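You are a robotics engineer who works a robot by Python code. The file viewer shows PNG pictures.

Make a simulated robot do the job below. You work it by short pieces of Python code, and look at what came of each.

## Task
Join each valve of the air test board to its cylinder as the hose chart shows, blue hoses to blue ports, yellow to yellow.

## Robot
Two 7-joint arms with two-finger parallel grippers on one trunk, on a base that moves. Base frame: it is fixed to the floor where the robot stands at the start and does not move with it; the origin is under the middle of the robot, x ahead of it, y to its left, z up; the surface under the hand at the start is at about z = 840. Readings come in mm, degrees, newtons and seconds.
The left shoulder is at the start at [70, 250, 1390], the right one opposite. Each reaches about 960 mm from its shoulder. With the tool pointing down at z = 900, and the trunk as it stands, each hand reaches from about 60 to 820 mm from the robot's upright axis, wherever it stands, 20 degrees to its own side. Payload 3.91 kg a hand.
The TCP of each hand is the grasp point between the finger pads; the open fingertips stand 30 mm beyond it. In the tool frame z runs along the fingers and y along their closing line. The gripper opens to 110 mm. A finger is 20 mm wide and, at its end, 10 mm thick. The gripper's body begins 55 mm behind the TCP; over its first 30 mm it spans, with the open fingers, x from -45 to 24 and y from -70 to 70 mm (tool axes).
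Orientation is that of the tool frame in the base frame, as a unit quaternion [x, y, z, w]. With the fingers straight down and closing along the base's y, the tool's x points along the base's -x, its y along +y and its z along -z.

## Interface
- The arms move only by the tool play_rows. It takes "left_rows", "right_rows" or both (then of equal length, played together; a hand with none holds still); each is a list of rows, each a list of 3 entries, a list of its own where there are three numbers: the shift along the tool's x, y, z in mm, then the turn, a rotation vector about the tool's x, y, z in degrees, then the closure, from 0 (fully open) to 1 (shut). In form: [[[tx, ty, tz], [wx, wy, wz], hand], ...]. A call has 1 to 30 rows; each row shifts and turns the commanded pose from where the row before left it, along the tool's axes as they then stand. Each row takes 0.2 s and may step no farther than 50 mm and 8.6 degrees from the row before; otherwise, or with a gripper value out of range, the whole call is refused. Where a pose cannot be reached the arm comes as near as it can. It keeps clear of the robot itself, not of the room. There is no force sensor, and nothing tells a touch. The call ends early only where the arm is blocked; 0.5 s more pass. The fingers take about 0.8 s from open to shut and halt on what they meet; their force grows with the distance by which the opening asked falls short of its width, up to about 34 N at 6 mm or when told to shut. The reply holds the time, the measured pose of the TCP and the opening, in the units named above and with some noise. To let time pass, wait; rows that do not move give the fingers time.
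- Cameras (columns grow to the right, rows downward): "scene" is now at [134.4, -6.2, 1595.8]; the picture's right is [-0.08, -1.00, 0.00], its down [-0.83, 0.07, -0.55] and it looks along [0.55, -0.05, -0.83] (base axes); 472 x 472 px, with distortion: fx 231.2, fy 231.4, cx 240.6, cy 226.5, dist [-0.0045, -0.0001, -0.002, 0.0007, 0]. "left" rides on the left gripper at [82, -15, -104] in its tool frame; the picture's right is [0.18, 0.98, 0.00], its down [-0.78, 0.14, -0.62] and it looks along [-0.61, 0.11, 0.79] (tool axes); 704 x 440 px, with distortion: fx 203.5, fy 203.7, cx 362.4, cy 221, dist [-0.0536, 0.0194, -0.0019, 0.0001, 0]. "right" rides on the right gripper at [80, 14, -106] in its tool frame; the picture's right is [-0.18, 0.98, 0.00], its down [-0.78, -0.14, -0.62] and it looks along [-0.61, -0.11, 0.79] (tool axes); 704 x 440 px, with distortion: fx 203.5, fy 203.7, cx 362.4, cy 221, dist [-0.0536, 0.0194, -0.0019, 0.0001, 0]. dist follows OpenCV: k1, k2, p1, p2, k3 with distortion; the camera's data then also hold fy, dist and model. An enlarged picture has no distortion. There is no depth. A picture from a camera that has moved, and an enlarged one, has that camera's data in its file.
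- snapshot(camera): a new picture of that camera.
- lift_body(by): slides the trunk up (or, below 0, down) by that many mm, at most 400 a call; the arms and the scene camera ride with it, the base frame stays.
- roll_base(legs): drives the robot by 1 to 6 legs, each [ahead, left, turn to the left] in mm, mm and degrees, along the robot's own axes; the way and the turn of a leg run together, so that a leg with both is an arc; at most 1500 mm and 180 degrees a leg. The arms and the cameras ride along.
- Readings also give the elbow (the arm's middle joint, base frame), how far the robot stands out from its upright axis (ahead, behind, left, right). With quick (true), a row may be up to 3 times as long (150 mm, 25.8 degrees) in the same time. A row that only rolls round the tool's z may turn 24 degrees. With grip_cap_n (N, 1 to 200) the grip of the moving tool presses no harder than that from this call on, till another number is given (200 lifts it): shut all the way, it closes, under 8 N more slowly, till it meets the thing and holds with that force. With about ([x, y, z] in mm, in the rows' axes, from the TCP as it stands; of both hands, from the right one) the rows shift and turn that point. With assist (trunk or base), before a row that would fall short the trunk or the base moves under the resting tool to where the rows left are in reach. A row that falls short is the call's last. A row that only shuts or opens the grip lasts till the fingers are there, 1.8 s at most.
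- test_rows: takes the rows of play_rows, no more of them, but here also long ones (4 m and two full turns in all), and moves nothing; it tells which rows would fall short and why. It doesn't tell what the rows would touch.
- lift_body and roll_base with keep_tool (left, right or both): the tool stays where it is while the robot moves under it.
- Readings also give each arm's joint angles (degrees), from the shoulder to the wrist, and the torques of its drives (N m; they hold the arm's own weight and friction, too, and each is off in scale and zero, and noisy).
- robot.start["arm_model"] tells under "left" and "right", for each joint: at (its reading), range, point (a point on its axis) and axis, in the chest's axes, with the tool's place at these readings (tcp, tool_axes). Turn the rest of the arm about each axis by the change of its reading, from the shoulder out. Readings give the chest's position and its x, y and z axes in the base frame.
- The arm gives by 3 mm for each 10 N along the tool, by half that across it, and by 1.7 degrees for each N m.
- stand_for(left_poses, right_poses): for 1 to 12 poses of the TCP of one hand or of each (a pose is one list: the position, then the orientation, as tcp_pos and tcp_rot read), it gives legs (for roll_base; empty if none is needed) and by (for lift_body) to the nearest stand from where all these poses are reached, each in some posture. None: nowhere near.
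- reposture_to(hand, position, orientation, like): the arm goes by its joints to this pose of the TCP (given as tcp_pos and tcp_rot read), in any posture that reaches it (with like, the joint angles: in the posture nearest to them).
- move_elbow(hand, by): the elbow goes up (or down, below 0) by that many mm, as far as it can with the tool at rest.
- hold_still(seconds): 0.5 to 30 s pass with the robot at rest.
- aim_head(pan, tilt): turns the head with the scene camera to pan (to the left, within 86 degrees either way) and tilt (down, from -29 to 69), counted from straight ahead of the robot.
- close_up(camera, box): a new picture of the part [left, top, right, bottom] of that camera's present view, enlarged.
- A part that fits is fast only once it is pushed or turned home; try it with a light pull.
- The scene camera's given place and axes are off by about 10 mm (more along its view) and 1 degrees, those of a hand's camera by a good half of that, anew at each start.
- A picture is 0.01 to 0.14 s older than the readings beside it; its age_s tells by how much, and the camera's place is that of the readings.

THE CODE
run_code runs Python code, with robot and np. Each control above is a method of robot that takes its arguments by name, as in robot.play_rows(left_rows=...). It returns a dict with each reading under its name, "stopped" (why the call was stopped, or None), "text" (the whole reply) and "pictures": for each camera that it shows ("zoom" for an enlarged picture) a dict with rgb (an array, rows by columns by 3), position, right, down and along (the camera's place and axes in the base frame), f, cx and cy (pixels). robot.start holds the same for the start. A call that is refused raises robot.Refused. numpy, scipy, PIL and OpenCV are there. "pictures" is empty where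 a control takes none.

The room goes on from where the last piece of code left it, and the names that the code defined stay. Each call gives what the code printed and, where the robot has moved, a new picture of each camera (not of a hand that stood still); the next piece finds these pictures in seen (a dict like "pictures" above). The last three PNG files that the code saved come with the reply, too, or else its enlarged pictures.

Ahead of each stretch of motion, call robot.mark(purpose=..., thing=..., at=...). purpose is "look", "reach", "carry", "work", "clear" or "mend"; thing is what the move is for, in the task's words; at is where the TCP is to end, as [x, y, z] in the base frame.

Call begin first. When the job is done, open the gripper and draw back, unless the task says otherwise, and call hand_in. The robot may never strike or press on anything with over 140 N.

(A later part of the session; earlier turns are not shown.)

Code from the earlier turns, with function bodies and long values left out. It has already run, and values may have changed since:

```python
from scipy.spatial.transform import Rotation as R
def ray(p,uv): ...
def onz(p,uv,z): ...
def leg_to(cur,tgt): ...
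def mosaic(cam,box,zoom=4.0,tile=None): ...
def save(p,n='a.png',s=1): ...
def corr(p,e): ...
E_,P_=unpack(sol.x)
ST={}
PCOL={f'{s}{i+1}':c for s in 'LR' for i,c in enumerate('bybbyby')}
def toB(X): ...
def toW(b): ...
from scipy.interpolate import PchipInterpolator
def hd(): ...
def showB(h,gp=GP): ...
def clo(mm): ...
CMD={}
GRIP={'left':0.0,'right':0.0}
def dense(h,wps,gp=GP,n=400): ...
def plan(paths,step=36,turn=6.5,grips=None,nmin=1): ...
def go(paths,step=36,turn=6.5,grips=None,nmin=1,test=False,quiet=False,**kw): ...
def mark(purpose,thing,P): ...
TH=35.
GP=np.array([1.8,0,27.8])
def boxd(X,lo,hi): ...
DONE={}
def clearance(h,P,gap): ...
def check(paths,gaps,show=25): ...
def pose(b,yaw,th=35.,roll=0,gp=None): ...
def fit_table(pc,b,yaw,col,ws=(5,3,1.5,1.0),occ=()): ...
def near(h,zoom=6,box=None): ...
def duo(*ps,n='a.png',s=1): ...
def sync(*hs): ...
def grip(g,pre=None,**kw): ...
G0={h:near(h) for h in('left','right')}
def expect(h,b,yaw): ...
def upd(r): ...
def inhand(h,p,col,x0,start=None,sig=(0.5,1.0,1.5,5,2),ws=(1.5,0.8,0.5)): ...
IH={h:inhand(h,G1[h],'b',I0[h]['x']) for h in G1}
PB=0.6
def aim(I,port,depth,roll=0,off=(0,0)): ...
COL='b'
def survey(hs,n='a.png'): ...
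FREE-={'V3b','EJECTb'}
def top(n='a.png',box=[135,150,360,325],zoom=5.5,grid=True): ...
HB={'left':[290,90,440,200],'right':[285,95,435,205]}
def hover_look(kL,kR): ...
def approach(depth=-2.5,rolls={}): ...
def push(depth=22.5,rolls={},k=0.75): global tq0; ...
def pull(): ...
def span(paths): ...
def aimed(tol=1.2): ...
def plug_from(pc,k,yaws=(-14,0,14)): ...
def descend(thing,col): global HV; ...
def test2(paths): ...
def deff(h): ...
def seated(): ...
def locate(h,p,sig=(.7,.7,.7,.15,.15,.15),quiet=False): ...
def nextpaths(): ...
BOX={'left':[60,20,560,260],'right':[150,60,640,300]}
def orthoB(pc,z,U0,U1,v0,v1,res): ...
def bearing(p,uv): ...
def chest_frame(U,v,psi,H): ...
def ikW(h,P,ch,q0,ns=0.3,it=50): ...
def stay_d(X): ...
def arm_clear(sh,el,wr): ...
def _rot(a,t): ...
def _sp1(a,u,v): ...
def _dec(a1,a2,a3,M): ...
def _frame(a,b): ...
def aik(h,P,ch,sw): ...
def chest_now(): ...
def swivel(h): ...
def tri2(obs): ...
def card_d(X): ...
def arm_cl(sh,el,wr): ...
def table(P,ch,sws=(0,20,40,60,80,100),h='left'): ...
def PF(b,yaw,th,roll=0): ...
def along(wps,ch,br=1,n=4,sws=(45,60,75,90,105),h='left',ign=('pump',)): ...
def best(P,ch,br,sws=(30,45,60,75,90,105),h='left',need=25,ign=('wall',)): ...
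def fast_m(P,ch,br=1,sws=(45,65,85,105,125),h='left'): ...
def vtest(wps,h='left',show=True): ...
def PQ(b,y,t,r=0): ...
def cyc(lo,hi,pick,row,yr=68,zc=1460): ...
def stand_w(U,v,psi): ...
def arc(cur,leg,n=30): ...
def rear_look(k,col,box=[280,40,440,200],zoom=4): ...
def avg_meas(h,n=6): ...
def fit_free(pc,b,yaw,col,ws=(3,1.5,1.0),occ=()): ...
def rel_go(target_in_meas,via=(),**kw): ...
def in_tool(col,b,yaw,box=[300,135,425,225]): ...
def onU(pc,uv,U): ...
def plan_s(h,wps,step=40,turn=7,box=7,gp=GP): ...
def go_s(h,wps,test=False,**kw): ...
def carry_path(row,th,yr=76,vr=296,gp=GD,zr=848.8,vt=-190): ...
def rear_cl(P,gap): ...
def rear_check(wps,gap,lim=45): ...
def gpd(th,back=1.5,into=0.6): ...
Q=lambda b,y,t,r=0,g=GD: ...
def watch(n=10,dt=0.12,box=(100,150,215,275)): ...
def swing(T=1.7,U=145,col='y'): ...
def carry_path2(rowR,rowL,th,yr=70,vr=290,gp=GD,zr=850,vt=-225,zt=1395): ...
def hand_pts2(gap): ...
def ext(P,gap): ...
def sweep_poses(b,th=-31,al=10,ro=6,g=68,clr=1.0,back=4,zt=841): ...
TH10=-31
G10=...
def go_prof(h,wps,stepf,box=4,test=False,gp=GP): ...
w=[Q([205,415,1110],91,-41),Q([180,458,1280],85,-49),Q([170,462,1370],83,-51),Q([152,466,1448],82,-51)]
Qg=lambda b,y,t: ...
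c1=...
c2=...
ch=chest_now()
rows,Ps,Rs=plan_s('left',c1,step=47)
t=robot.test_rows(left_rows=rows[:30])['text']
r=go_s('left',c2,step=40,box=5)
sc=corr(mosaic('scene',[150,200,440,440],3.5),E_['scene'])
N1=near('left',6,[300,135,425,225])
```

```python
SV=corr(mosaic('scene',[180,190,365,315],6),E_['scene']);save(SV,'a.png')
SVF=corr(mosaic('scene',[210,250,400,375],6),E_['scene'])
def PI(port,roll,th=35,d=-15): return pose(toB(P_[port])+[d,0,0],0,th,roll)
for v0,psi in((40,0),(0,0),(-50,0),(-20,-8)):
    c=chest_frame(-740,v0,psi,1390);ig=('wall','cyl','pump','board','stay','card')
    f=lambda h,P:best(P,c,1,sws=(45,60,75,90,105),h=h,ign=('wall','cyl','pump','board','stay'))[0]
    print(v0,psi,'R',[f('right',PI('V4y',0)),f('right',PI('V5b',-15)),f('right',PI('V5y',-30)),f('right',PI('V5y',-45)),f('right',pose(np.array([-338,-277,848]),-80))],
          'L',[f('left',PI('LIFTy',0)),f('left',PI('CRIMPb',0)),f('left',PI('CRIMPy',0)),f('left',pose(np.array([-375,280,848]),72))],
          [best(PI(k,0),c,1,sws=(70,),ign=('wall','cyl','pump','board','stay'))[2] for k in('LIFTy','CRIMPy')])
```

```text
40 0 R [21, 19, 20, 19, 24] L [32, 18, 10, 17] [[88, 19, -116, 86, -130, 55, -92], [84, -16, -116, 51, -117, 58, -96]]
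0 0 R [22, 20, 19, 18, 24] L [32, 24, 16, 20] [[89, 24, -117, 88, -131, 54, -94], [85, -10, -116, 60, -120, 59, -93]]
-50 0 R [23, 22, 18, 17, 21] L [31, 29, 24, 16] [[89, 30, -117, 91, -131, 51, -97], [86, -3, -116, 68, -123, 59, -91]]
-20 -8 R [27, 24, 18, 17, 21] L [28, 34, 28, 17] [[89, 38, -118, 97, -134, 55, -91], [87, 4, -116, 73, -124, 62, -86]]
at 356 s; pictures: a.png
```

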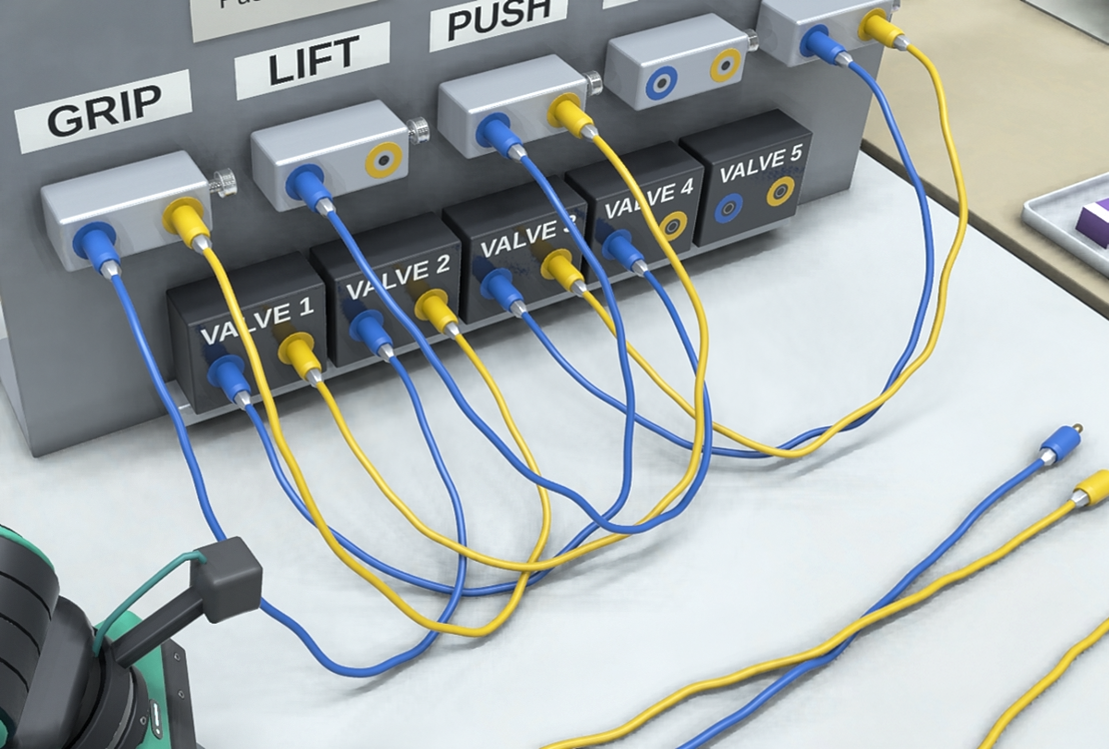

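```python
Pu=Qg([-262,326,895],72,-24);mark('clear','last yellow hose',Pu)
r=grip({'left':clo(27)});r=go({'left':[Pu]},step=22)
mark('reach','yellow hose for VALVE 4 and LIFT',pose(np.array([-268,316,848.]),75))
r=upd(robot.lift_body(by=151));print(r['stopped'],showB('left'),toB(ST['chest position']))
WS=(-738,-12,-6);cur=ST['robot x, y, heading'];leg=leg_to(cur,stand_w(*WS));A_=arc(cur,leg);Xb=toB(np.c_[A_[:,:2],np.zeros(len(A_))])
print(leg,boxd(Xb,[-410,343,-9],[-375,452,9]).min(),boxd(Xb,[-410,-452,-9],[-375,-343,9]).min())
r=upd(robot.roll_base(legs=[leg]));print(r['stopped'],r['text'][-420:])
r=upd(robot.aim_head(pan=6,tilt=55));sync()
rs=ST['robot x, y, heading'];print(toB([rs[0],rs[1],0]),rs[2]-hd(),showB('left'),showB('right'))
SC=top('a.png',box=[110,150,385,335],zoom=5)
```

```text
left [-269.18  310.52  849.43] [ 75.07 -31.18   0.01] gap 27.4 None
left 4 rows [-263.78  323.2   896.03] [ 72.02 -24.14   0.23] lag [-0.79  0.24  1.21] gap 27.4 q [  79.   86. -108.  136. -117.   47.    9.]
None (array([-264.64,  322.04, 1045.7 ]), array([ 72.  , -24.28,   0.3 ])) [-726.71  518.06 1390.6 ]
[295.63403257065505, -469.05902844026366, 54.903851615126854] 329.4509861891986 465.9724341130398
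None 7, -31.2]
right_joint torques: [11.03, -5.59, 6.83, -1.62, -0.11, 0.03, 0.1]
right_elbow: [301.6, -765.9, 1434.4]
trunk travel left (down, up): [-825.0, 115.0]
robot x, y, heading: [-16.9, -192.8, 11.3]
stands out: [461.0, 290.0, 724.0, 703.0]
chest position: [-13.9, -187.3, 1390.2]
chest axes: [[0.9802, 0.1981, -0.0017], [-0.1981, 0.9802, -0.0014], [0.0014, 0.0018, 1.0]]
head pan, tilt: [35.1, 36.0]
cut short: leg 1
[-739.9   -16.45    0.  ] -5.503851615126848 (array([-314.58,  256.75, 1045.82]), array([127.58, -24.15,   0.24])) (array([-361.22, -345.61, 1150.69]), array([-96.46,  -7.95,  -0.21]))
at 366 s; pictures: scene, right, left, a.png
```

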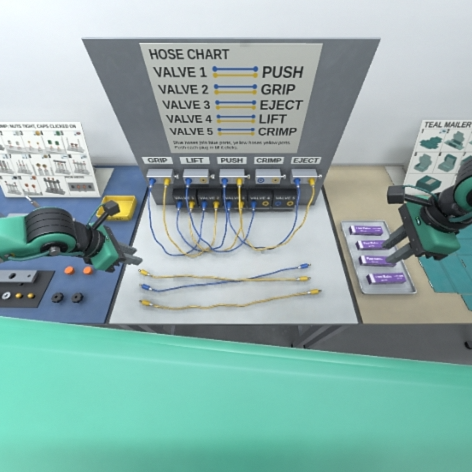

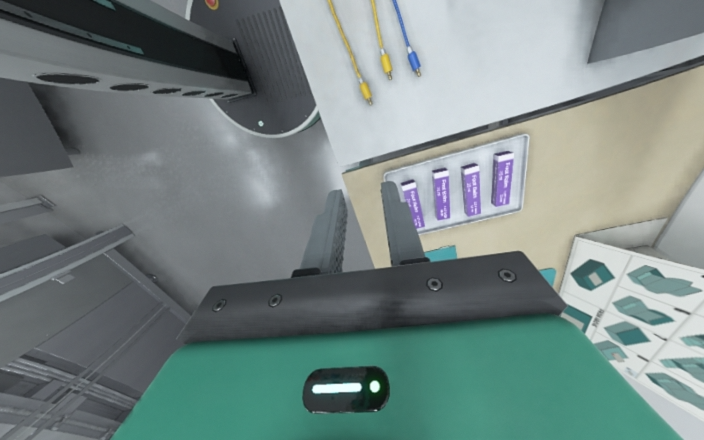

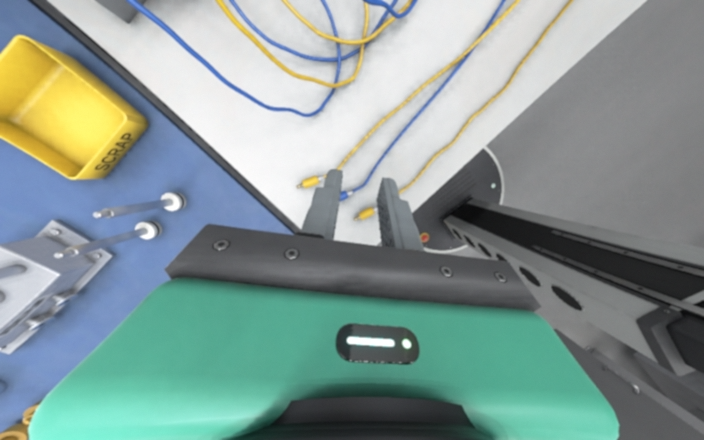

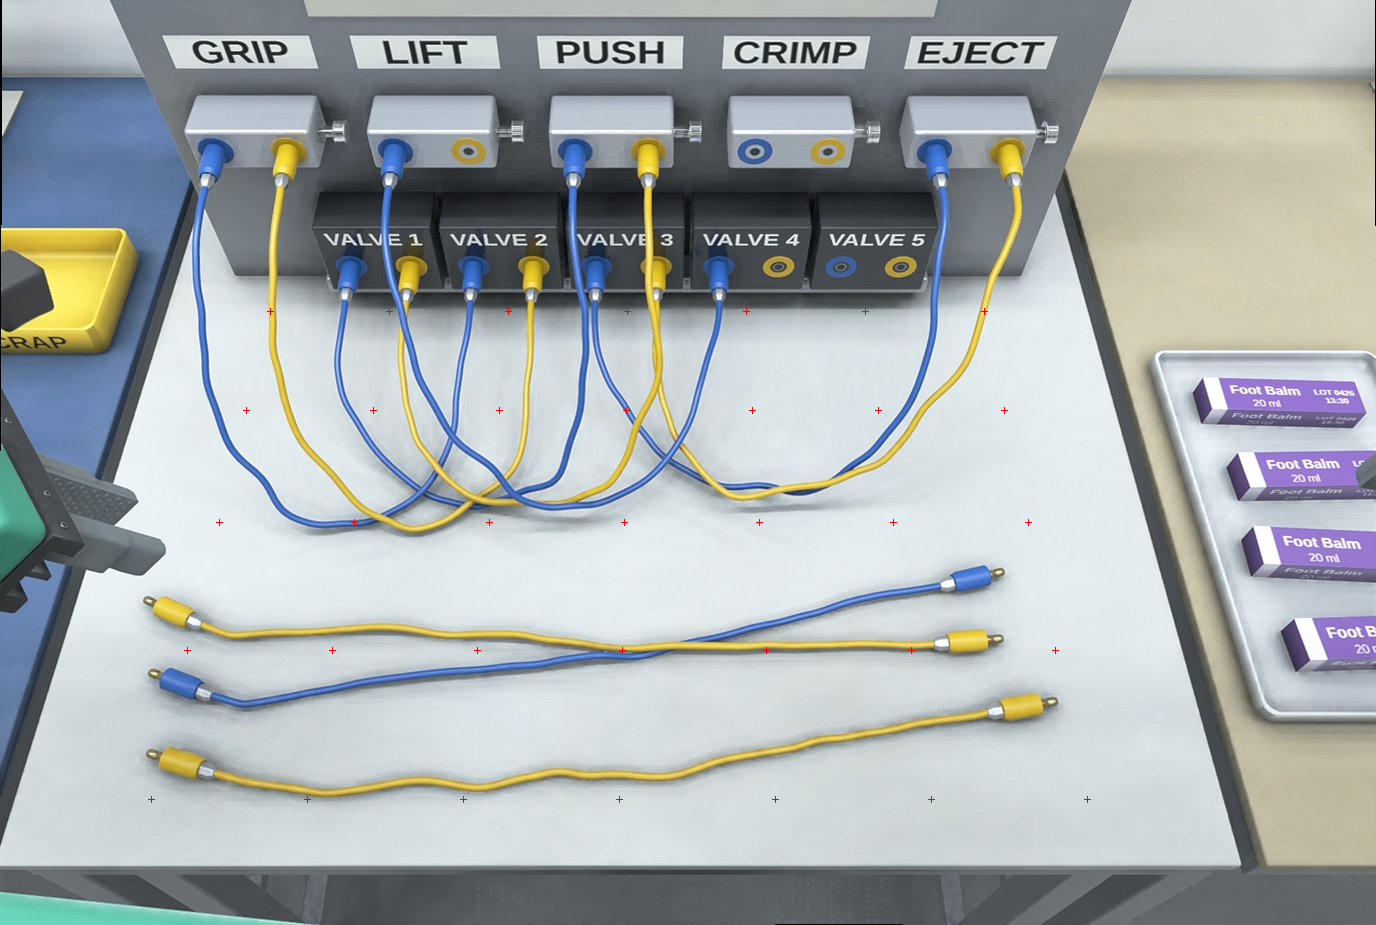

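```python
def densify(L,n):
    L=np.array(L,float);s=np.r_[0,np.cumsum(np.linalg.norm(np.diff(L,axis=0),axis=1))];return PchipInterpolator(s,L)(np.linspace(0,s[-1],n))
def curve3(pa,La,pb,Lb,n=70,m=400):
    da=ray(pa,densify(La,n));db=ray(pb,densify(Lb,m));o=pb['position']-pa['position']
    N_=np.cross(da[:,None],db[None]);C=np.abs(N_@o)/np.linalg.norm(N_,axis=2)
    A=C.copy();Bk=np.zeros((n,m),int);A[0]+=np.arange(m)*0.5
    for i in range(1,n):
        for j in range(m):
            k=np.arange(max(0,j-18),j+1);c=A[i-1,k]+0.02*((j-k)-m/n)**2;Bk[i,j]=k[c.argmin()];A[i,j]+=c.min()
    j=int((A[-1]+np.arange(m)[::-1]*0.5).argmin());J=[j]
    for i in range(n-1,0,-1): j=Bk[i,j];J.append(j)
    out=[]
    for i,j in enumerate(J[::-1]):
        t=np.linalg.lstsq(np.c_[da[i],-db[j]],o,rcond=None)[0];out.append(pa['position']+t[0]*da[i])
    return toB(np.array(out))
HO={}
HO['Eb']=curve3(SC,[(941,190),(943,215),(938,260),(936,310),(932,350),(915,390),(890,428),(860,460),(835,478),(805,492),(770,487),(730,485),(695,473),(660,448),(625,408),(603,370),(595,330),(595,303)],SV,[(848,63),(875,85),(897,130),(918,185),(930,250),(925,310),(908,360),(890,388),(865,420),(820,432),(780,452),(745,455),(700,447),(660,430),(620,405),(580,380),(550,345),(525,313)])
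HO['Ey']=curve3(SC,[(1017,190),(1018,215),(1003,260),(988,305),(978,345),(962,375),(930,403),(905,438),(880,462),(840,480),(790,488),(742,497),(715,485),(685,450),(665,410),(656,370),(657,305)],SV,[(908,46),(930,70),(942,105),(947,150),(962,205),(952,260),(938,320),(925,355),(890,390),(850,420),(815,448),(790,454),(750,445),(700,418),(650,375),(610,325),(584,292)])
HO['Lb']=curve3(SC,[(719,305),(716,335),(703,375),(693,415),(675,450),(645,480),(600,498),(555,507),(520,498),(490,467),(455,440),(425,395),(405,330),(390,270),(386,220),(389,190)],SV,[(645,272),(670,305),(690,350),(705,400),(707,450),(697,490),(675,516),(640,530),(605,522),(580,500),(545,483),(500,445),(465,405),(440,365),(395,310),(360,265),(328,212)])
HO['Py']=curve3(SC,[(648,190),(648,250),(653,320),(659,365),(650,400),(632,440),(615,475),(580,498),(530,502),(480,498),(440,468),(412,420),(401,360),(405,305)],SV,[(594,138),(620,170),(655,235),(690,290),(703,330),(698,400),(692,470),(665,505),(630,535),(580,552),(520,568),(460,550),(410,518),(360,460),(330,410),(317,383)])
HO['Pb']=curve3(SC,[(573,190),(574,240),(585,310),(584,370),(580,420),(567,470),(545,490),(500,500),(460,505),(420,490),(375,455),(345,410),(337,360),(345,303)],SV,[(522,160),(550,195),(590,255),(618,320),(630,390),(628,460),(622,500),(590,535),(540,578),(480,592),(420,582),(360,553),(305,510),(270,450),(247,405)])
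for k,v in HO.items(): print(k,v[::6].round().astype(int).tolist())
print(DONE,FREE,{k:toB(P_[k]).round() for k in P_ if k[0] in 'LR' and k[1]!='I'},PCOL,BOX,HB,TH)
```

```text
Eb [[-39, -221, 1026], [-83, -216, 1014], [-113, -215, 988], [-139, -211, 958], [-165, -193, 931], [-184, -167, 904], [-189, -135, 868], [-166, -96, 838], [-162, -52, 851], [-139, -18, 866], [-107, 10, 883], [-65, 23, 898]]
Ey [[-39, -274, 1026], [-79, -264, 1012], [-107, -252, 984], [-137, -241, 959], [-161, -213, 942], [-178, -191, 908], [-177, -161, 867], [-198, -114, 888], [-184, -75, 861], [-153, -45, 870], [-113, -27, 885], [-66, -24, 896]]
Lb [[-40, -73, 901], [-92, -63, 896], [-134, -51, 882], [-170, -26, 870], [-205, 10, 891], [-206, 52, 878], [-200, 84, 906], [-185, 114, 932], [-162, 134, 959], [-134, 145, 984], [-100, 156, 1003], [-59, 162, 1018]]
Py [[-37, -18, 1024], [-78, -18, 1011], [-111, -21, 989], [-141, -26, 965], [-164, -15, 931], [-188, 2, 900], [-193, 36, 866], [-189, 80, 855], [-178, 121, 854], [-145, 152, 863], [-106, 168, 878], [-62, 173, 892]]
Pb [[-37, 34, 1024], [-79, 32, 1012], [-109, 25, 987], [-139, 26, 961], [-159, 30, 921], [-179, 42, 878], [-192, 80, 865], [-187, 125, 845], [-170, 165, 851], [-145, 196, 868], [-106, 216, 881], [-64, 220, 898]]
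{'V3b': 1, 'EJECTb': 1, 'V3y': 1, 'EJECTy': 1, 'V1b': 1, 'PUSHb': 1, 'GRIPb': 1, 'V2b': 1, 'GRIPy': 1, 'V2y': 1, 'V1y': 1, 'PUSHy': 1, 'LIFTb': 1, 'V4b': 1} {'V5b', 'CRIMPb', 'CRIMPy', 'LIFTy', 'V4y', 'V5y'} {'L1': array([-48., 236., 848.]), 'L2': array([-144.,  212.,  848.]), 'L3': array([-176.,  301.,  848.]), 'L4': array([-224.,  245.,  848.]), 'L5': array([-265.,  267.,  848.]), 'L6': array([-318.,  231.,  848.]), 'L7': array([-389.,  236.,  848.]), 'R1': array([ -88., -317.,  848.]), 'R2': array([-153., -342.,  848.]), 'R3': array([-177., -253.,  848.]), 'R4': array([-223., -309.,  848.]), 'R5': array([-265., -287.,  848.]), 'R6': array([-324., -323.,  848.]), 'R7': array([-392., -318.,  848.])} {'L1': 'b', 'L2': 'y', 'L3': 'b', 'L4': 'b', 'L5': 'y', 'L6': 'b', 'L7': 'y', 'R1': 'b', 'R2': 'y', 'R3': 'b', 'R4': 'b', 'R5': 'y', 'R6': 'b', 'R7': 'y', 'B8': 'b', 'Y9': 'y', 'Y10': 'y'} {'left': [60, 20, 560, 260], 'right': [150, 60, 640, 300]} {'left': [290, 90, 440, 200], 'right': [285, 95, 435, 205]} 35.0
at 366 s; pictures: none, as the robot has not moved
```

```python
def hand_sdf(h,P,Xb,gap=14):
    T=(toW(Xb)-P[0])@P[1];s=-1 if h=='left' else 1;g=gap/2
    d=[boxd(T,[-45,-58,-68],[24,58,-55]),boxd(T,[-26,-60,-104],[26,60,-60]),boxd(T,[72,s*17-18,-135],[110,s*17+18,-96])]
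    rr=np.hypot(T[:,0],T[:,1]);d.append(np.maximum(rr-np.where(T[:,2]>-145,42,55),np.maximum(T[:,2]+104,-245-T[:,2])))
    a=np.array([30,0,-125.]);b=np.array([85,s*15,-116.]);t=np.clip((T-a)@(b-a)/((b-a)@(b-a)),0,1);d.append(np.linalg.norm(T-a-t[:,None]*(b-a),axis=1)-8)
    Ta=T.copy();Ta[:,1]=np.abs(Ta[:,1])
    for z0,z1,th in((10,30,10),(-15,10,14),(-55,-15,19)): d.append(boxd(Ta,[-10,g,z0],[10,g+th,z1]))
    return np.min(d,0)
def plug_pts(k):
    b=toB(P_[k]);u=np.arange(-40,1,3.);return np.c_[u,np.full(len(u),b[1]),np.full(len(u),b[2])],np.where(u>-27,7.2,4.5)
def stub(k):
    b=toB(P_[k]);L=np.array([[-40,0,0],[-65,0,-3],[-92,3,-7],[-130,10,-18]]) if k[0]=='V' else np.array([[-40,0,0],[-80,0,-13],[-111,0,-37],[-140,0,-65]])
    return densify(L+[0,b[1],b[2]],20)
def judge(h,P,extra=(),gap=14):
    o={}
    for k in list(DONE)+list(extra):
        X,rr=plug_pts(k);o[k]=(hand_sdf(h,P,X,gap)-rr).min()
    for k in extra: o['h'+k]=hand_sdf(h,P,stub(k),gap).min()-2.3
    for k,v in HO.items(): o['h'+k]=hand_sdf(h,P,densify(v,200),gap).min()-2.3
    c=clearance(h,P,gap);o.update({k:c[k] for k in('table','cyl','board')})
    return o
def show_j(h,port,rolls,extra=(),ths=(35,),lim=14):
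    print('==',port,extra)
    for th in ths:
        for ro in rolls:
            a=judge(h,PI(port,ro,th,-11),extra);b=judge(h,PI(port,ro,th,-40),extra)
            print(th,ro,{k:(round(a[k]),round(b[k])) for k in a if min(a[k],b[k])<lim})
show_j('right','V5y',(-15,-25,-32,-40,-48,-55),ths=(35,));show_j('right','V5y',(-25,-32,-40,-48),extra=('V4y','V5b'));show_j('right','V5y',(-25,-32,-40,-48),extra=('V4y','V5b','CRIMPb'))
show_j('right','V5b',(0,-8,-15,-25,-32),extra=('V4y','V5y'));show_j('right','V5b',(0,-8,-15,-25,-32,-40),extra=('V4y','V5y','CRIMPy'))
show_j('right','V4y',(-10,0,10,20));show_j('left','LIFTy',(-10,0,10));show_j('left','CRIMPb',(-10,0,10));show_j('left','CRIMPy',(-10,0,10),extra=('CRIMPb',))
```

```text
== V5y ()
35 -15 {'EJECTb': (8, 18), 'hEb': (-6, -21), 'hEy': (-2, -10)}
35 -25 {'EJECTb': (0, 13), 'hEb': (-11, -24), 'hEy': (4, 0)}
35 -32 {'EJECTb': (3, 12), 'hEb': (-10, -17), 'hEy': (6, 9)}
35 -40 {'hEb': (-3, -8), 'hEy': (8, 15)}
35 -48 {'hEb': (-4, -1), 'hEy': (9, 11)}
35 -55 {'hEb': (-2, -1), 'hEy': (10, 8), 'hPy': (-5, 7)}
== V5y ('V4y', 'V5b')
35 -25 {'EJECTb': (0, 13), 'hEb': (-11, -24), 'hEy': (4, 0)}
35 -32 {'EJECTb': (3, 12), 'V5b': (11, 15), 'hV5b': (13, 16), 'hEb': (-10, -17), 'hEy': (6, 9)}
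35 -40 {'V5b': (6, 12), 'hV5b': (8, 11), 'hEb': (-3, -8), 'hEy': (8, 15)}
35 -48 {'V4y': (5, 20), 'V5b': (1, 10), 'hV4y': (5, 10), 'hV5b': (4, 6), 'hEb': (-4, -1), 'hEy': (9, 11)}
== V5y ('V4y', 'V5b', 'CRIMPb')
35 -25 {'EJECTb': (0, 13), 'hEb': (-11, -24), 'hEy': (4, 0)}
35 -32 {'EJECTb': (3, 12), 'V5b': (11, 15), 'hV5b': (13, 16), 'hCRIMPb': (-2, 20), 'hEb': (-10, -17), 'hEy': (6, 9)}
35 -40 {'V5b': (6, 12), 'hV5b': (8, 11), 'hCRIMPb': (-21, 3), 'hEb': (-3, -8), 'hEy': (8, 15)}
35 -48 {'V4y': (5, 20), 'V5b': (1, 10), 'hV4y': (5, 10), 'hV5b': (4, 6), 'hCRIMPb': (-39, -14), 'hEb': (-4, -1), 'hEy': (9, 11)}
== V5b ('V4y', 'V5y')
35 0 {'EJECTb': (13, 21), 'hEb': (-3, -19), 'hEy': (19, 13)}
35 -8 {'EJECTb': (8, 18), 'hEb': (-6, -8)}
35 -15 {'hEb': (5, 0)}
35 -25 {'hEb': (20, 13)}
35 -32 {'V4y': (12, 17)}
== V5b ('V4y', 'V5y', 'CRIMPy')
35 0 {'EJECTb': (13, 21), 'CRIMPy': (8, 21), 'hCRIMPy': (-6, -21), 'hEb': (-3, -19), 'hEy': (19, 13)}
35 -8 {'EJECTb': (8, 18), 'CRIMPy': (6, 23), 'hCRIMPy': (-5, -19), 'hEb': (-6, -8)}
35 -15 {'CRIMPy': (6, 23), 'hCRIMPy': (-5, -18), 'hEb': (5, 0)}
35 -25 {'CRIMPy': (9, 21), 'hCRIMPy': (-6, -19), 'hEb': (20, 13)}
35 -32 {'V4y': (12, 17), 'CRIMPy': (8, 18), 'hCRIMPy': (-9, -21)}
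35 -40 {'V4y': (8, 14), 'CRIMPy': (1, 13), 'hV4y': (10, 12), 'hCRIMPy': (-10, -21), 'hPy': (3, 8)}
== V4y ()
35 -10 {}
35 0 {}
35 10 {'hEb': (17, 11)}
35 20 {'hEb': (7, -1)}
== LIFTy ()
35 -10 {'cyl': (0, 29)}
35 0 {'cyl': (0, 29)}
35 10 {'cyl': (0, 29)}
== CRIMPb ()
35 -10 {'cyl': (0, 29)}
35 0 {'cyl': (0, 29)}
35 10 {'cyl': (0, 29)}
== CRIMPy ('CRIMPb',)
35 -10 {'cyl': (0, 29)}
35 0 {'cyl': (0, 29)}
35 10 {'cyl': (0, 29)}
at 366 s; pictures: none, as the robot has not moved
```

```python
print(PB,{h:IH[h]['x'].round(2) for h in IH})
for k,uv,col in(('L10',(173,611),'y'),('R10',(967,641),'y'),('L8',(181,684),'b'),('R8',(970,578),'b'),('L9',(182,763),'y'),('R9',(1022,706),'y')):
    P_[k]=onz(SC,[uv],848.2)[0];PCOL[k]=col;b,y=plug_from(SC,k);P_[k]=toW(b)
bL,yL=plug_from(SC,'L10');bR,yR=plug_from(SC,'R10')
```

```text
0.6 {'left': array([ 1.6 ,  0.31, -0.34,  2.42,  0.34]), 'right': array([ 1.76, -0.19,  1.35,  2.47,  0.  ])}
L10 [-273.9  313.3  848.2] 66.5 65 0.07 moved [-0.8 -1.2  0. ]
R10 [-295.1 -237.8  848.2] -85.2 70 0.04 moved [0.1 0.8 0. ]
L8 [-325.7  295.9  848.2] 70.0 75 0.13 moved [ 0.1 -0.5  0. ]
R8 [-248.  -248.   848.2] -76.4 77 0.07 moved [-0.4  0.2  0. ]
L9 [-378.6  282.9  848.2] 74.4 67 0.06 moved [ 0.1 -0.4  0. ]
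R9 [-341.4 -266.5  848.2] -80.4 69 0.03 moved [-0.4  1.6  0. ]
L10 [-273.9  313.3  848.2] 66.5 65 0.07 moved [-0. -0.  0.]
R10 [-294.9 -239.4  848.2] 94.9 70 0.04 moved [ 0.1 -1.6  0. ]
at 366 s; pictures: none, as the robot has not moved
```

```python
def plug_from(pc,k,yaws=(-20,-7,7,20),y0=None):
    bs=None;y0=(90 if k[0]=='L' else -90) if y0 is None else y0
    for dy in yaws:
        try: f=fit_table(pc,toB(P_[k]),y0+dy,PCOL[k],ws=(7,5,3,1.5,1.0))
        except Exception as e: continue
        if abs(f[1]-y0)<50 and (bs is None or f[2]-20*f[3]>bs[2]-20*bs[3]): bs=f
    b,yaw,n,res=bs;print(k,b.round(1),round(yaw,1),n,round(res,2),'moved',(b-toB(P_[k])).round(1));return b,yaw
bL,yL=plug_from(SC,'L10');bR,yR=plug_from(SC,'R10')
def hov(b,y): return pose(b+np.array([-6*np.cos(np.radians(y)),-6*np.sin(np.radians(y)),36]),y)
sync();paths={'left':[pose(np.array([-290,285,965.]),90,12),hov(bL,yL)],'right':[pose(np.array([-315,-265,990.]),-89,20),hov(bR,yR)]}
check(paths,{'left':27,'right':27});test2(paths)
mark('reach','yellow hose for VALVE 4 and LIFT',pose(bL,yL));r=go(paths,step=34,turn=7.5)
HV=hover_look('L10','R10')
```

```text
L10 [-273.9  313.3  848.2] 66.5 65 0.07 moved [-0. -0.  0.]
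R10 [-295.1 -237.8  848.2] -85.2 70 0.04 moved [-0.  0.  0.]
clear {} hands 166
every row is in reach
left 13 rows [-274.95  308.55  885.01] [66.5  34.94 -0.19] lag [1.34 0.73 0.79] gap 27.4 q [  74.   47. -128.  114. -140.   86.  -19.]
right 13 rows [-295.35 -232.72  884.22] [-85.42  35.16   0.19] lag [ 0.22 -0.86  0.  ] gap 26.5 q [  78.   16. -128.  100. -116.   88.   -3.]
L10 [-273.3  313.5  848.2] 66.6 59 0.08 vs scene [0.6 0.2 0. ]
R10 [-294.7 -238.8  848.2] -85.3 47 0.08 vs scene [ 0.3 -0.9  0. ]
at 369 s; pictures: scene, right, left, a.png
```

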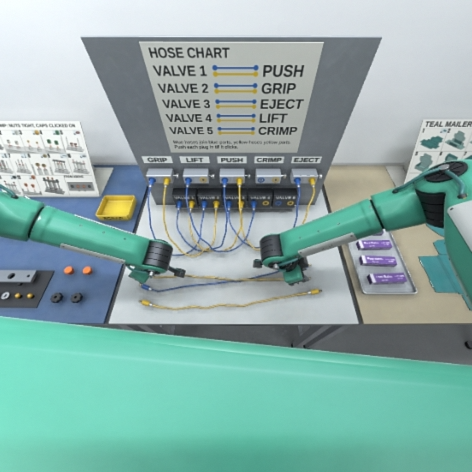

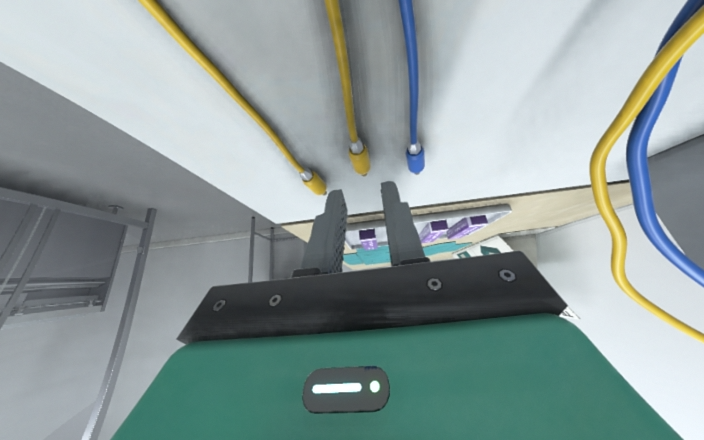

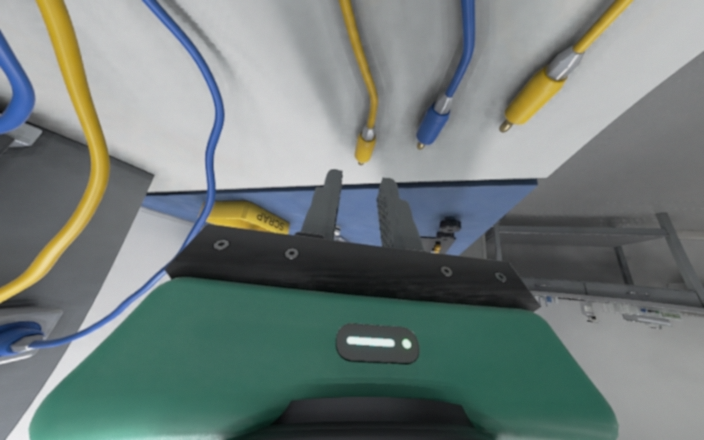

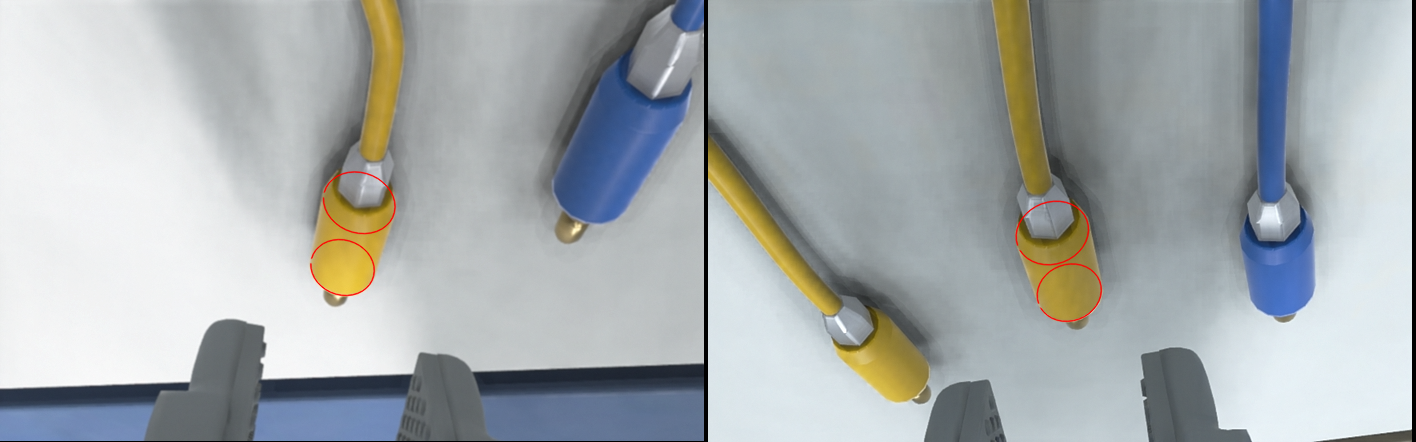

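```python
def pickpose(f,dz=-0.3,back=0.8): 
    return pose(f[0]+np.array([-back*np.cos(np.radians(f[1])),-back*np.sin(np.radians(f[1])),dz]),f[1])
def take(col,pre=None):
    global COL;COL=col
    r=grip({h:1.0 for h in HV},pre=pre)
    for h in HV:
        G0[h]=near(h);x0=0.7*np.array([1.0,0,0.3,0,0])+0.3*expect(h,HV[h][0],0)+[0,0,0,PB,0]
        IH[h]=inhand(h,G0[h],col,x0,start=x0+[0,0.3 if h=='left' else -0.4,0,0,0],sig=(0.8,1.0,0.7,5,2),ws=(2.0,1.2,0.7,0.5))
    duo(*[IH[h]['im'] for h in HV],s=1.7)
descend('yellow hose for VALVE 4 and LIFT','y')
```

```text
left hand [-275.4  308.4  884.8] plug [-273.9  313.3  848.2]
right hand [-295.6 -232.3  884. ] plug [-295.  -237.9  848.2]
left 5 rows [-275.56  312.56  847.42] [66.49 34.9  -0.13] lag [-1.29  0.22 -0.5 ] gap 27.4 q [  70.   45. -128.  109. -143.   82.  -18.]
right 5 rows [-295.08 -236.75  849.19] [-85.39  35.07   0.19] lag [-0.04  0.17  1.27] gap 26.5 q [  73.   16. -128.   96. -119.   87.   -4.]
left plug now [-274.3  313.8  848.2] 66.9 40 expect in hand (hover fit) [1.31 0.   0.8  0.   0.  ] (this fit) [1.59 0.   0.8  0.   0.  ]
right plug now [-294.7 -238.7  848.2] -85.8 34 expect in hand (hover fit) [ 1.17  0.   -0.97  0.    0.  ] (this fit) [ 1.95  0.   -0.97  0.    0.  ]
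at 371 s; pictures: scene, right, left, a.png
```

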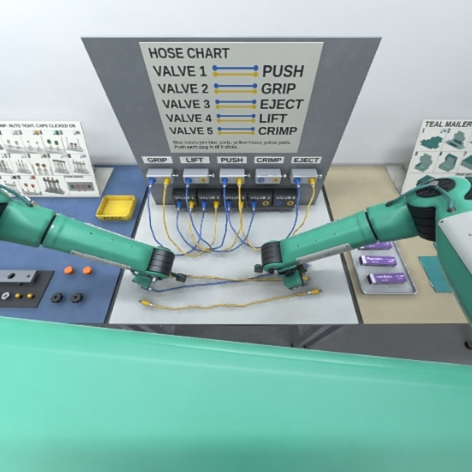

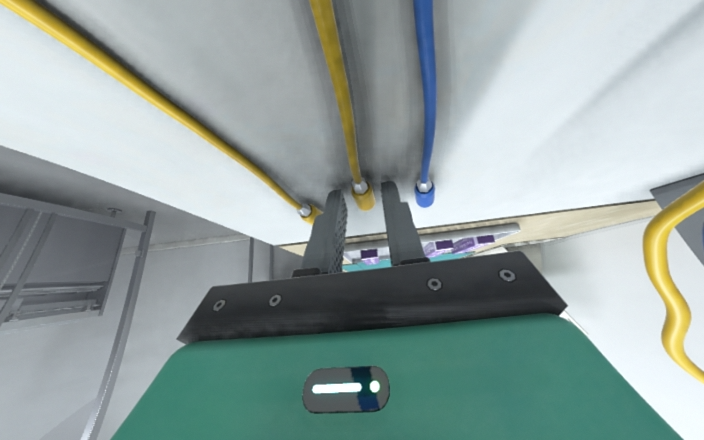

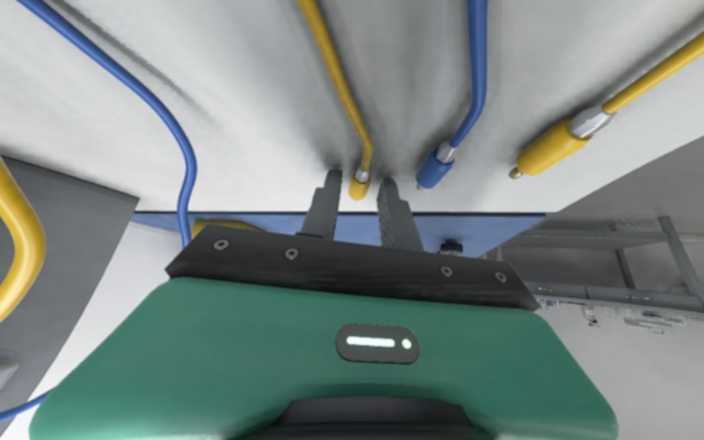

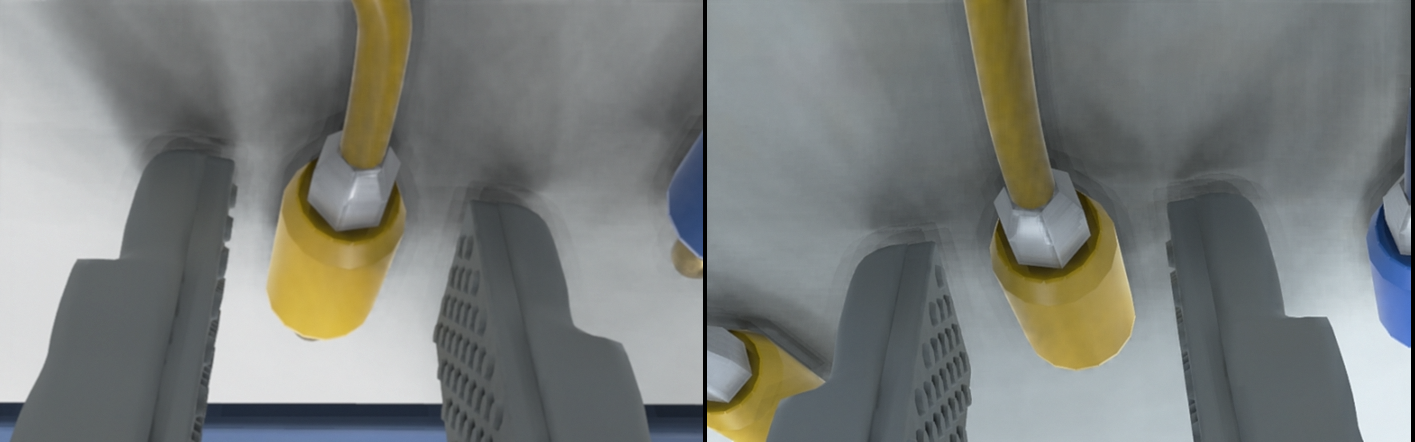

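```python
take('y',pre={'right':[0,0,-0.8]})
TG={'left':'LIFTy','right':'V4y'};RO={'left':0,'right':-3}
PA={h:aim(IH[h],TG[h],-14,RO[h]) for h in TG}
for h in TG: print(h,toB(PA[h][0]+PA[h][1]@GP).round(1))
A=lambda b,y,ro=0,th=35:pose(np.array(b,float),y,th,ro)
paths={'left':[A([-274,305,905],65),A([-255,240,1010],48),A([-190,160,1075],22),A([-105,118,1068],4),PA['left']],
       'right':[A([-293,-232,905],-82),A([-272,-200,985],-58),A([-205,-150,1020],-25),A([-110,-126,975],-5,-3),PA['right']]}
check(paths,{'left':14,'right':14});span(paths);test2(paths)
def soft(paths,extra=(),gap=14,lim=15):
    rows,seq=plan(paths,step=12,turn=3);bs={}
    for h in paths:
        n=len(seq[h][0])
        for i,P in enumerate(zip(*seq[h])):
            for k,v in judge(h,P,extra,gap).items():
                if v<bs.get((h,k),(1e9,))[0]: bs[(h,k)]=(round(float(v)),round(i/(n-1),2))
    print('near',{k:v for k,v in bs.items() if v[0]<lim})
soft(paths)
```

```text
left [-275.67  312.23  847.75] [66.48 34.62  0.34] gap 12.9 None
right [-294.58 -236.92  847.93] [-84.88  35.12   0.18] gap 13.5 None
left in hand [1.08 0.29 1.14 0.66 0.57] hex [17.9   5.11] n 26 43 res 0.22 tip side/up [0.55 1.44]
right in hand [ 0.78 -0.34  0.67  0.58 -0.19] hex [42.68  5.12] n 27 43 res 0.19 tip side/up [-0.42  0.93]
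left [ -40.7  109.7 1024. ]
right [ -40.3 -121.7  899.5]
clear {('left', 'table'): (0.4, 0.0), ('left', 'LIFTb'): (24.8, 1.0), ('right', 'table'): (-0.4, 0.0), ('right', 'V4b'): (20.2, 1.0)} hands 101
plug distance [550. 549. 545. 537. 522. 502. 480. 457. 432. 407. 382. 358. 336. 315. 296. 280. 268. 263. 262. 261. 262. 263.]
every row is in reach
near {('left', 'table'): (0, 0.0), ('right', 'table'): (0, 0.0)}
at 372 s; pictures: scene, right, left, a.png
```

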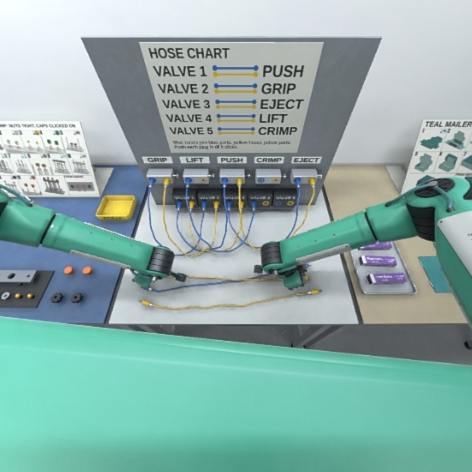

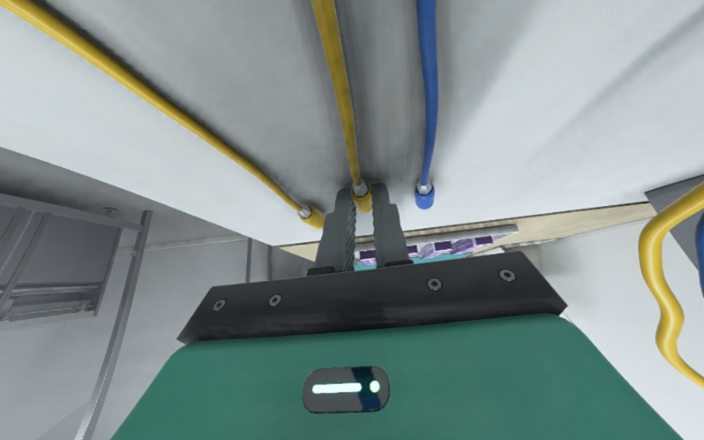

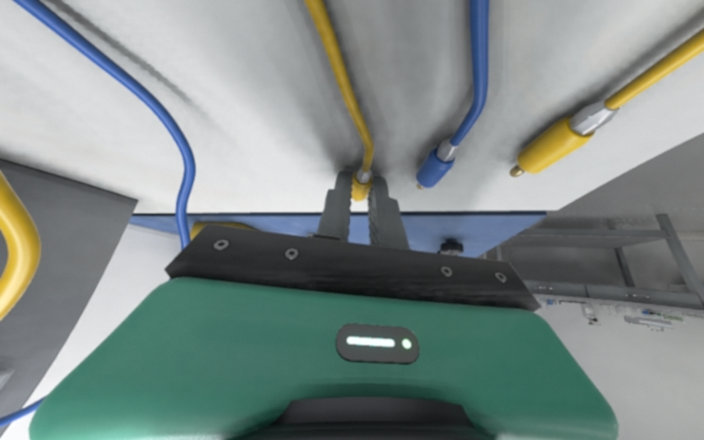

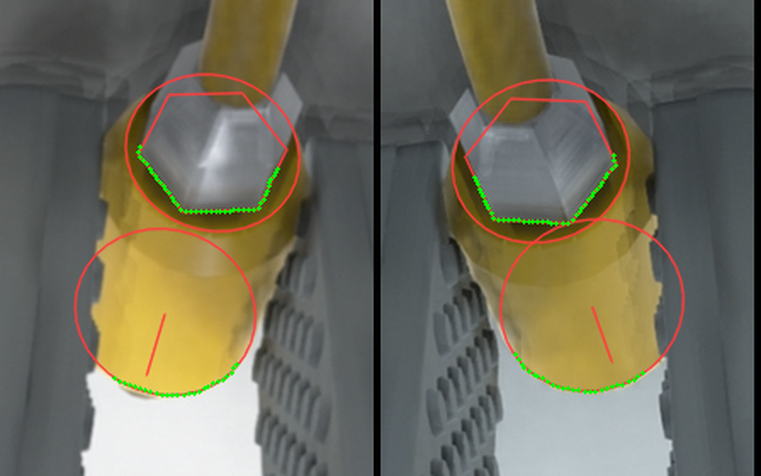

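```python
mark('carry','yellow hose to VALVE 4 and LIFT',PA['left']);r=go(paths,step=28,turn=6)
BOX={'left':[60,20,560,260],'right':[150,60,640,300]};survey(TG)
save(mosaic('scene',[140,140,350,320],4),'b.png')
```

```text
left 22 rows [ -40.81  109.73 1023.12] [-0.55 34.73 -0.04] lag [-0.15  0.02 -0.93] gap 12.9 q [  93.   34. -123.  101. -136.   55.  -84.]
right 22 rows [ -40.72 -121.8   901.01] [ 0.52 34.83 -2.96] lag [-0.45 -0.1   1.53] gap 13.5 q [  82.   10. -128.   77. -138.   46.  -84.]
left in hand [1.   0.24 1.29 1.31 0.24] hex [18.19  5.06] n 26 43 res 0.22 tip side/up [0.35 1.87]
left ports CRIMPb GRIPb GRIPy LIFTy PUSHb PUSHy V1b V1y V2y V3y V4b V4y V5b corr [ 0.04 -0.52  0.15  0.01  0.03  0.12] rms 0.16
   LIFTy tip [-14.36  -0.01  -1.16] yaw/pitch [-0.31  1.02] | cmd tip [-14.08  -0.2    0.44]
right in hand [ 0.67 -0.29  0.79  1.18 -0.12] hex [43.01  5.07] n 27 43 res 0.19 tip side/up [-0.35  1.31]
right ports V2y V3b V3y V4b V4y V5b V5y corr [ 0.29 -0.32  0.62  0.04  0.02  0.01] rms 0.14
   V4y tip [-14.16   0.47   1.32] yaw/pitch [0.47 0.97] | cmd tip [-14.11   0.1    0.38]
at 377 s; pictures: scene, right, left, a.png, b.png
```

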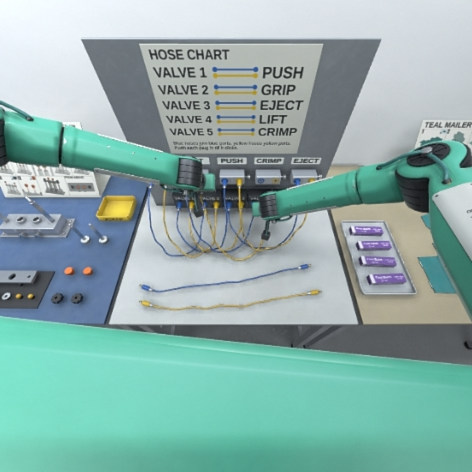

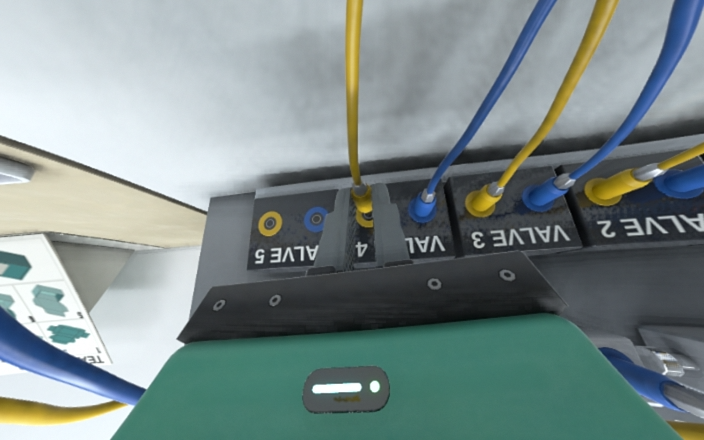

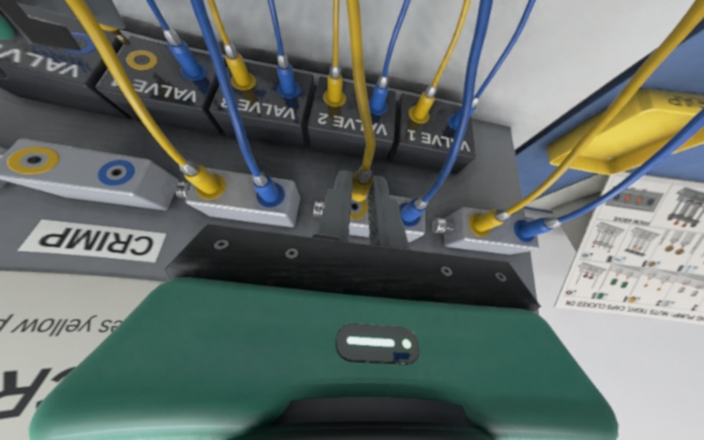

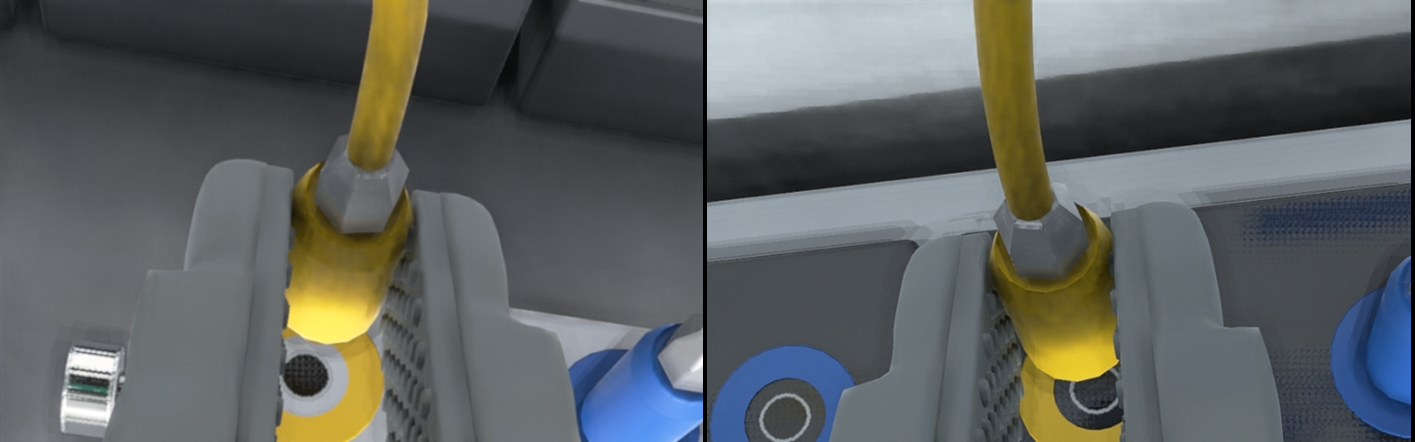

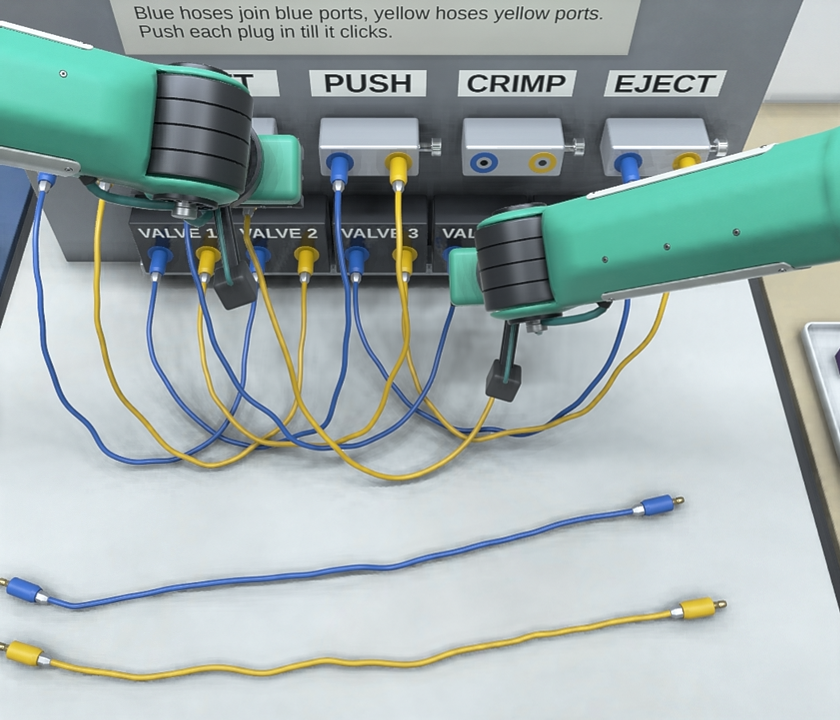

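```python
approach(rolls=RO)
if aimed():
    push(rolls=RO)
    if seated(): pull()
```

```text
left 4 rows [ -28.15  109.81 1022.78] [-0.5  34.13  0.05] lag [ 0.94  0.06 -1.13] gap 12.9 q [  93.   33. -123.   98. -133.   54.  -87.]
right 4 rows [ -28.86 -121.46  898.95] [-0.05 34.92 -3.04] lag [-0.18  0.28 -0.42] gap 13.5 q [  81.    9. -128.   74. -136.   46.  -85.]
left in hand [0.92 0.2  1.37 1.45 0.13] hex [18.13  5.06] n 26 43 res 0.24 tip side/up [0.26 2.01]
left ports CRIMPb GRIPb GRIPy LIFTb LIFTy PUSHb PUSHy V1y V2b V2y V3y V4b V4y corr [-0.37  0.24 -0.8  -0.04 -0.08  0.01] rms 0.16
   LIFTy tip [-2.19 -0.77 -0.41] yaw/pitch [-0.44  0.64] | cmd tip [-2.58 -0.09  0.14]
right in hand [ 0.59 -0.29  0.83  1.24 -0.06] hex [-17.53   5.06] n 28 43 res 0.21 tip side/up [-0.32  1.39]
right ports V2y V3b V3y V4b V5b V5y corr [ 0.54 -0.32 -0.33  0.05  0.04  0.03] rms 0.11
   V4y tip [-3.14  0.99 -0.44] yaw/pitch [-0.02  1.12] | cmd tip [-2.58  0.03  0.07]
left 9 rows [ -14.29  109.49 1024.99] [-0.02 33.98  0.39] lag [-10.28  -0.3    1.05] gap 12.9 q [  94.   32. -124.   94. -130.   51.  -89.]
right 9 rows [ -13.08 -120.53  900.37] [-0.2  34.6  -3.08] lag [-9.49  1.22  0.94] gap 13.5 q [  79.    9. -124.   69. -133.   45.  -92.]
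left force [16.4 -1.7 -1.9]
right force [18.9  4.9 -3.2]
left in hand [0.84 0.27 1.2  1.58 0.17] hex [18.21  5.05] n 26 43 res 0.22 tip side/up [0.35 1.9 ]
left ports CRIMPb GRIPb GRIPy LIFTb PUSHb PUSHy V1y V2b V2y V3y V4b corr [ 0.36 -0.27  0.84  0.02 -0.06  0.06] rms 0.13
   LIFTy tip [12.8   0.06  0.38] yaw/pitch [0.06 0.54] | cmd tip [22.39  0.09  0.4 ]
right in hand [ 0.5  -0.35  0.73  1.33 -0.19] hex [42.67  5.06] n 27 43 res 0.22 tip side/up [-0.43  1.32]
right ports V3b V3y V4b V5b V5y corr [-0.98 -0.4   0.    0.06  0.02  0.04] rms 0.27
   V4y tip [12.6   0.15  0.49] yaw/pitch [-0.33  0.88] | cmd tip [22.39 -0.1   0.45]
depths [np.float64(13.2), np.float64(13.2)]
left 4 rows [ -14.    110.25 1024.38] [ 0.01 34.27 -0.12] lag [3.6  0.47 0.44] gap 12.9 q [  94.   32. -124.   96. -132.   52.  -87.]
right 4 rows [ -13.14 -121.2   899.86] [-0.33 34.68 -2.78] lag [4.25 0.55 0.44] gap 13.5 q [  80.   10. -124.   72. -135.   46.  -90.]
left force [-7.1  1.2  2.5]
right force [-4.6  1.7  0.2]
left in hand [0.76 0.25 1.24 1.6  0.18] hex [18.48  5.05] n 26 43 res 0.25 tip side/up [0.33 1.95]
left ports CRIMPb GRIPb GRIPy LIFTb PUSHb PUSHy V1b V1y V2b V2y V3y V4b corr [-0.55 -0.02  0.32  0.01  0.02  0.06] rms 0.12
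   LIFTy tip [12.7   0.18  0.43] yaw/pitch [0.19 0.85] | cmd tip [ 8.76  0.07 -0.1 ]
right in hand [ 0.44 -0.32  0.77  1.29 -0.14] hex [42.44  5.06] n 28 43 res 0.26 tip side/up [-0.38  1.34]
right ports V3b V3y V4b V5b V5y corr [-0.28 -0.12 -0.17  0.02  0.   -0.  ] rms 0.1
   V4y tip [12.54  0.08  0.5 ] yaw/pitch [-0.41  0.95] | cmd tip [ 8.57 -0.07 -0.07]
at 382 s; pictures: scene, right, left, a.png
```

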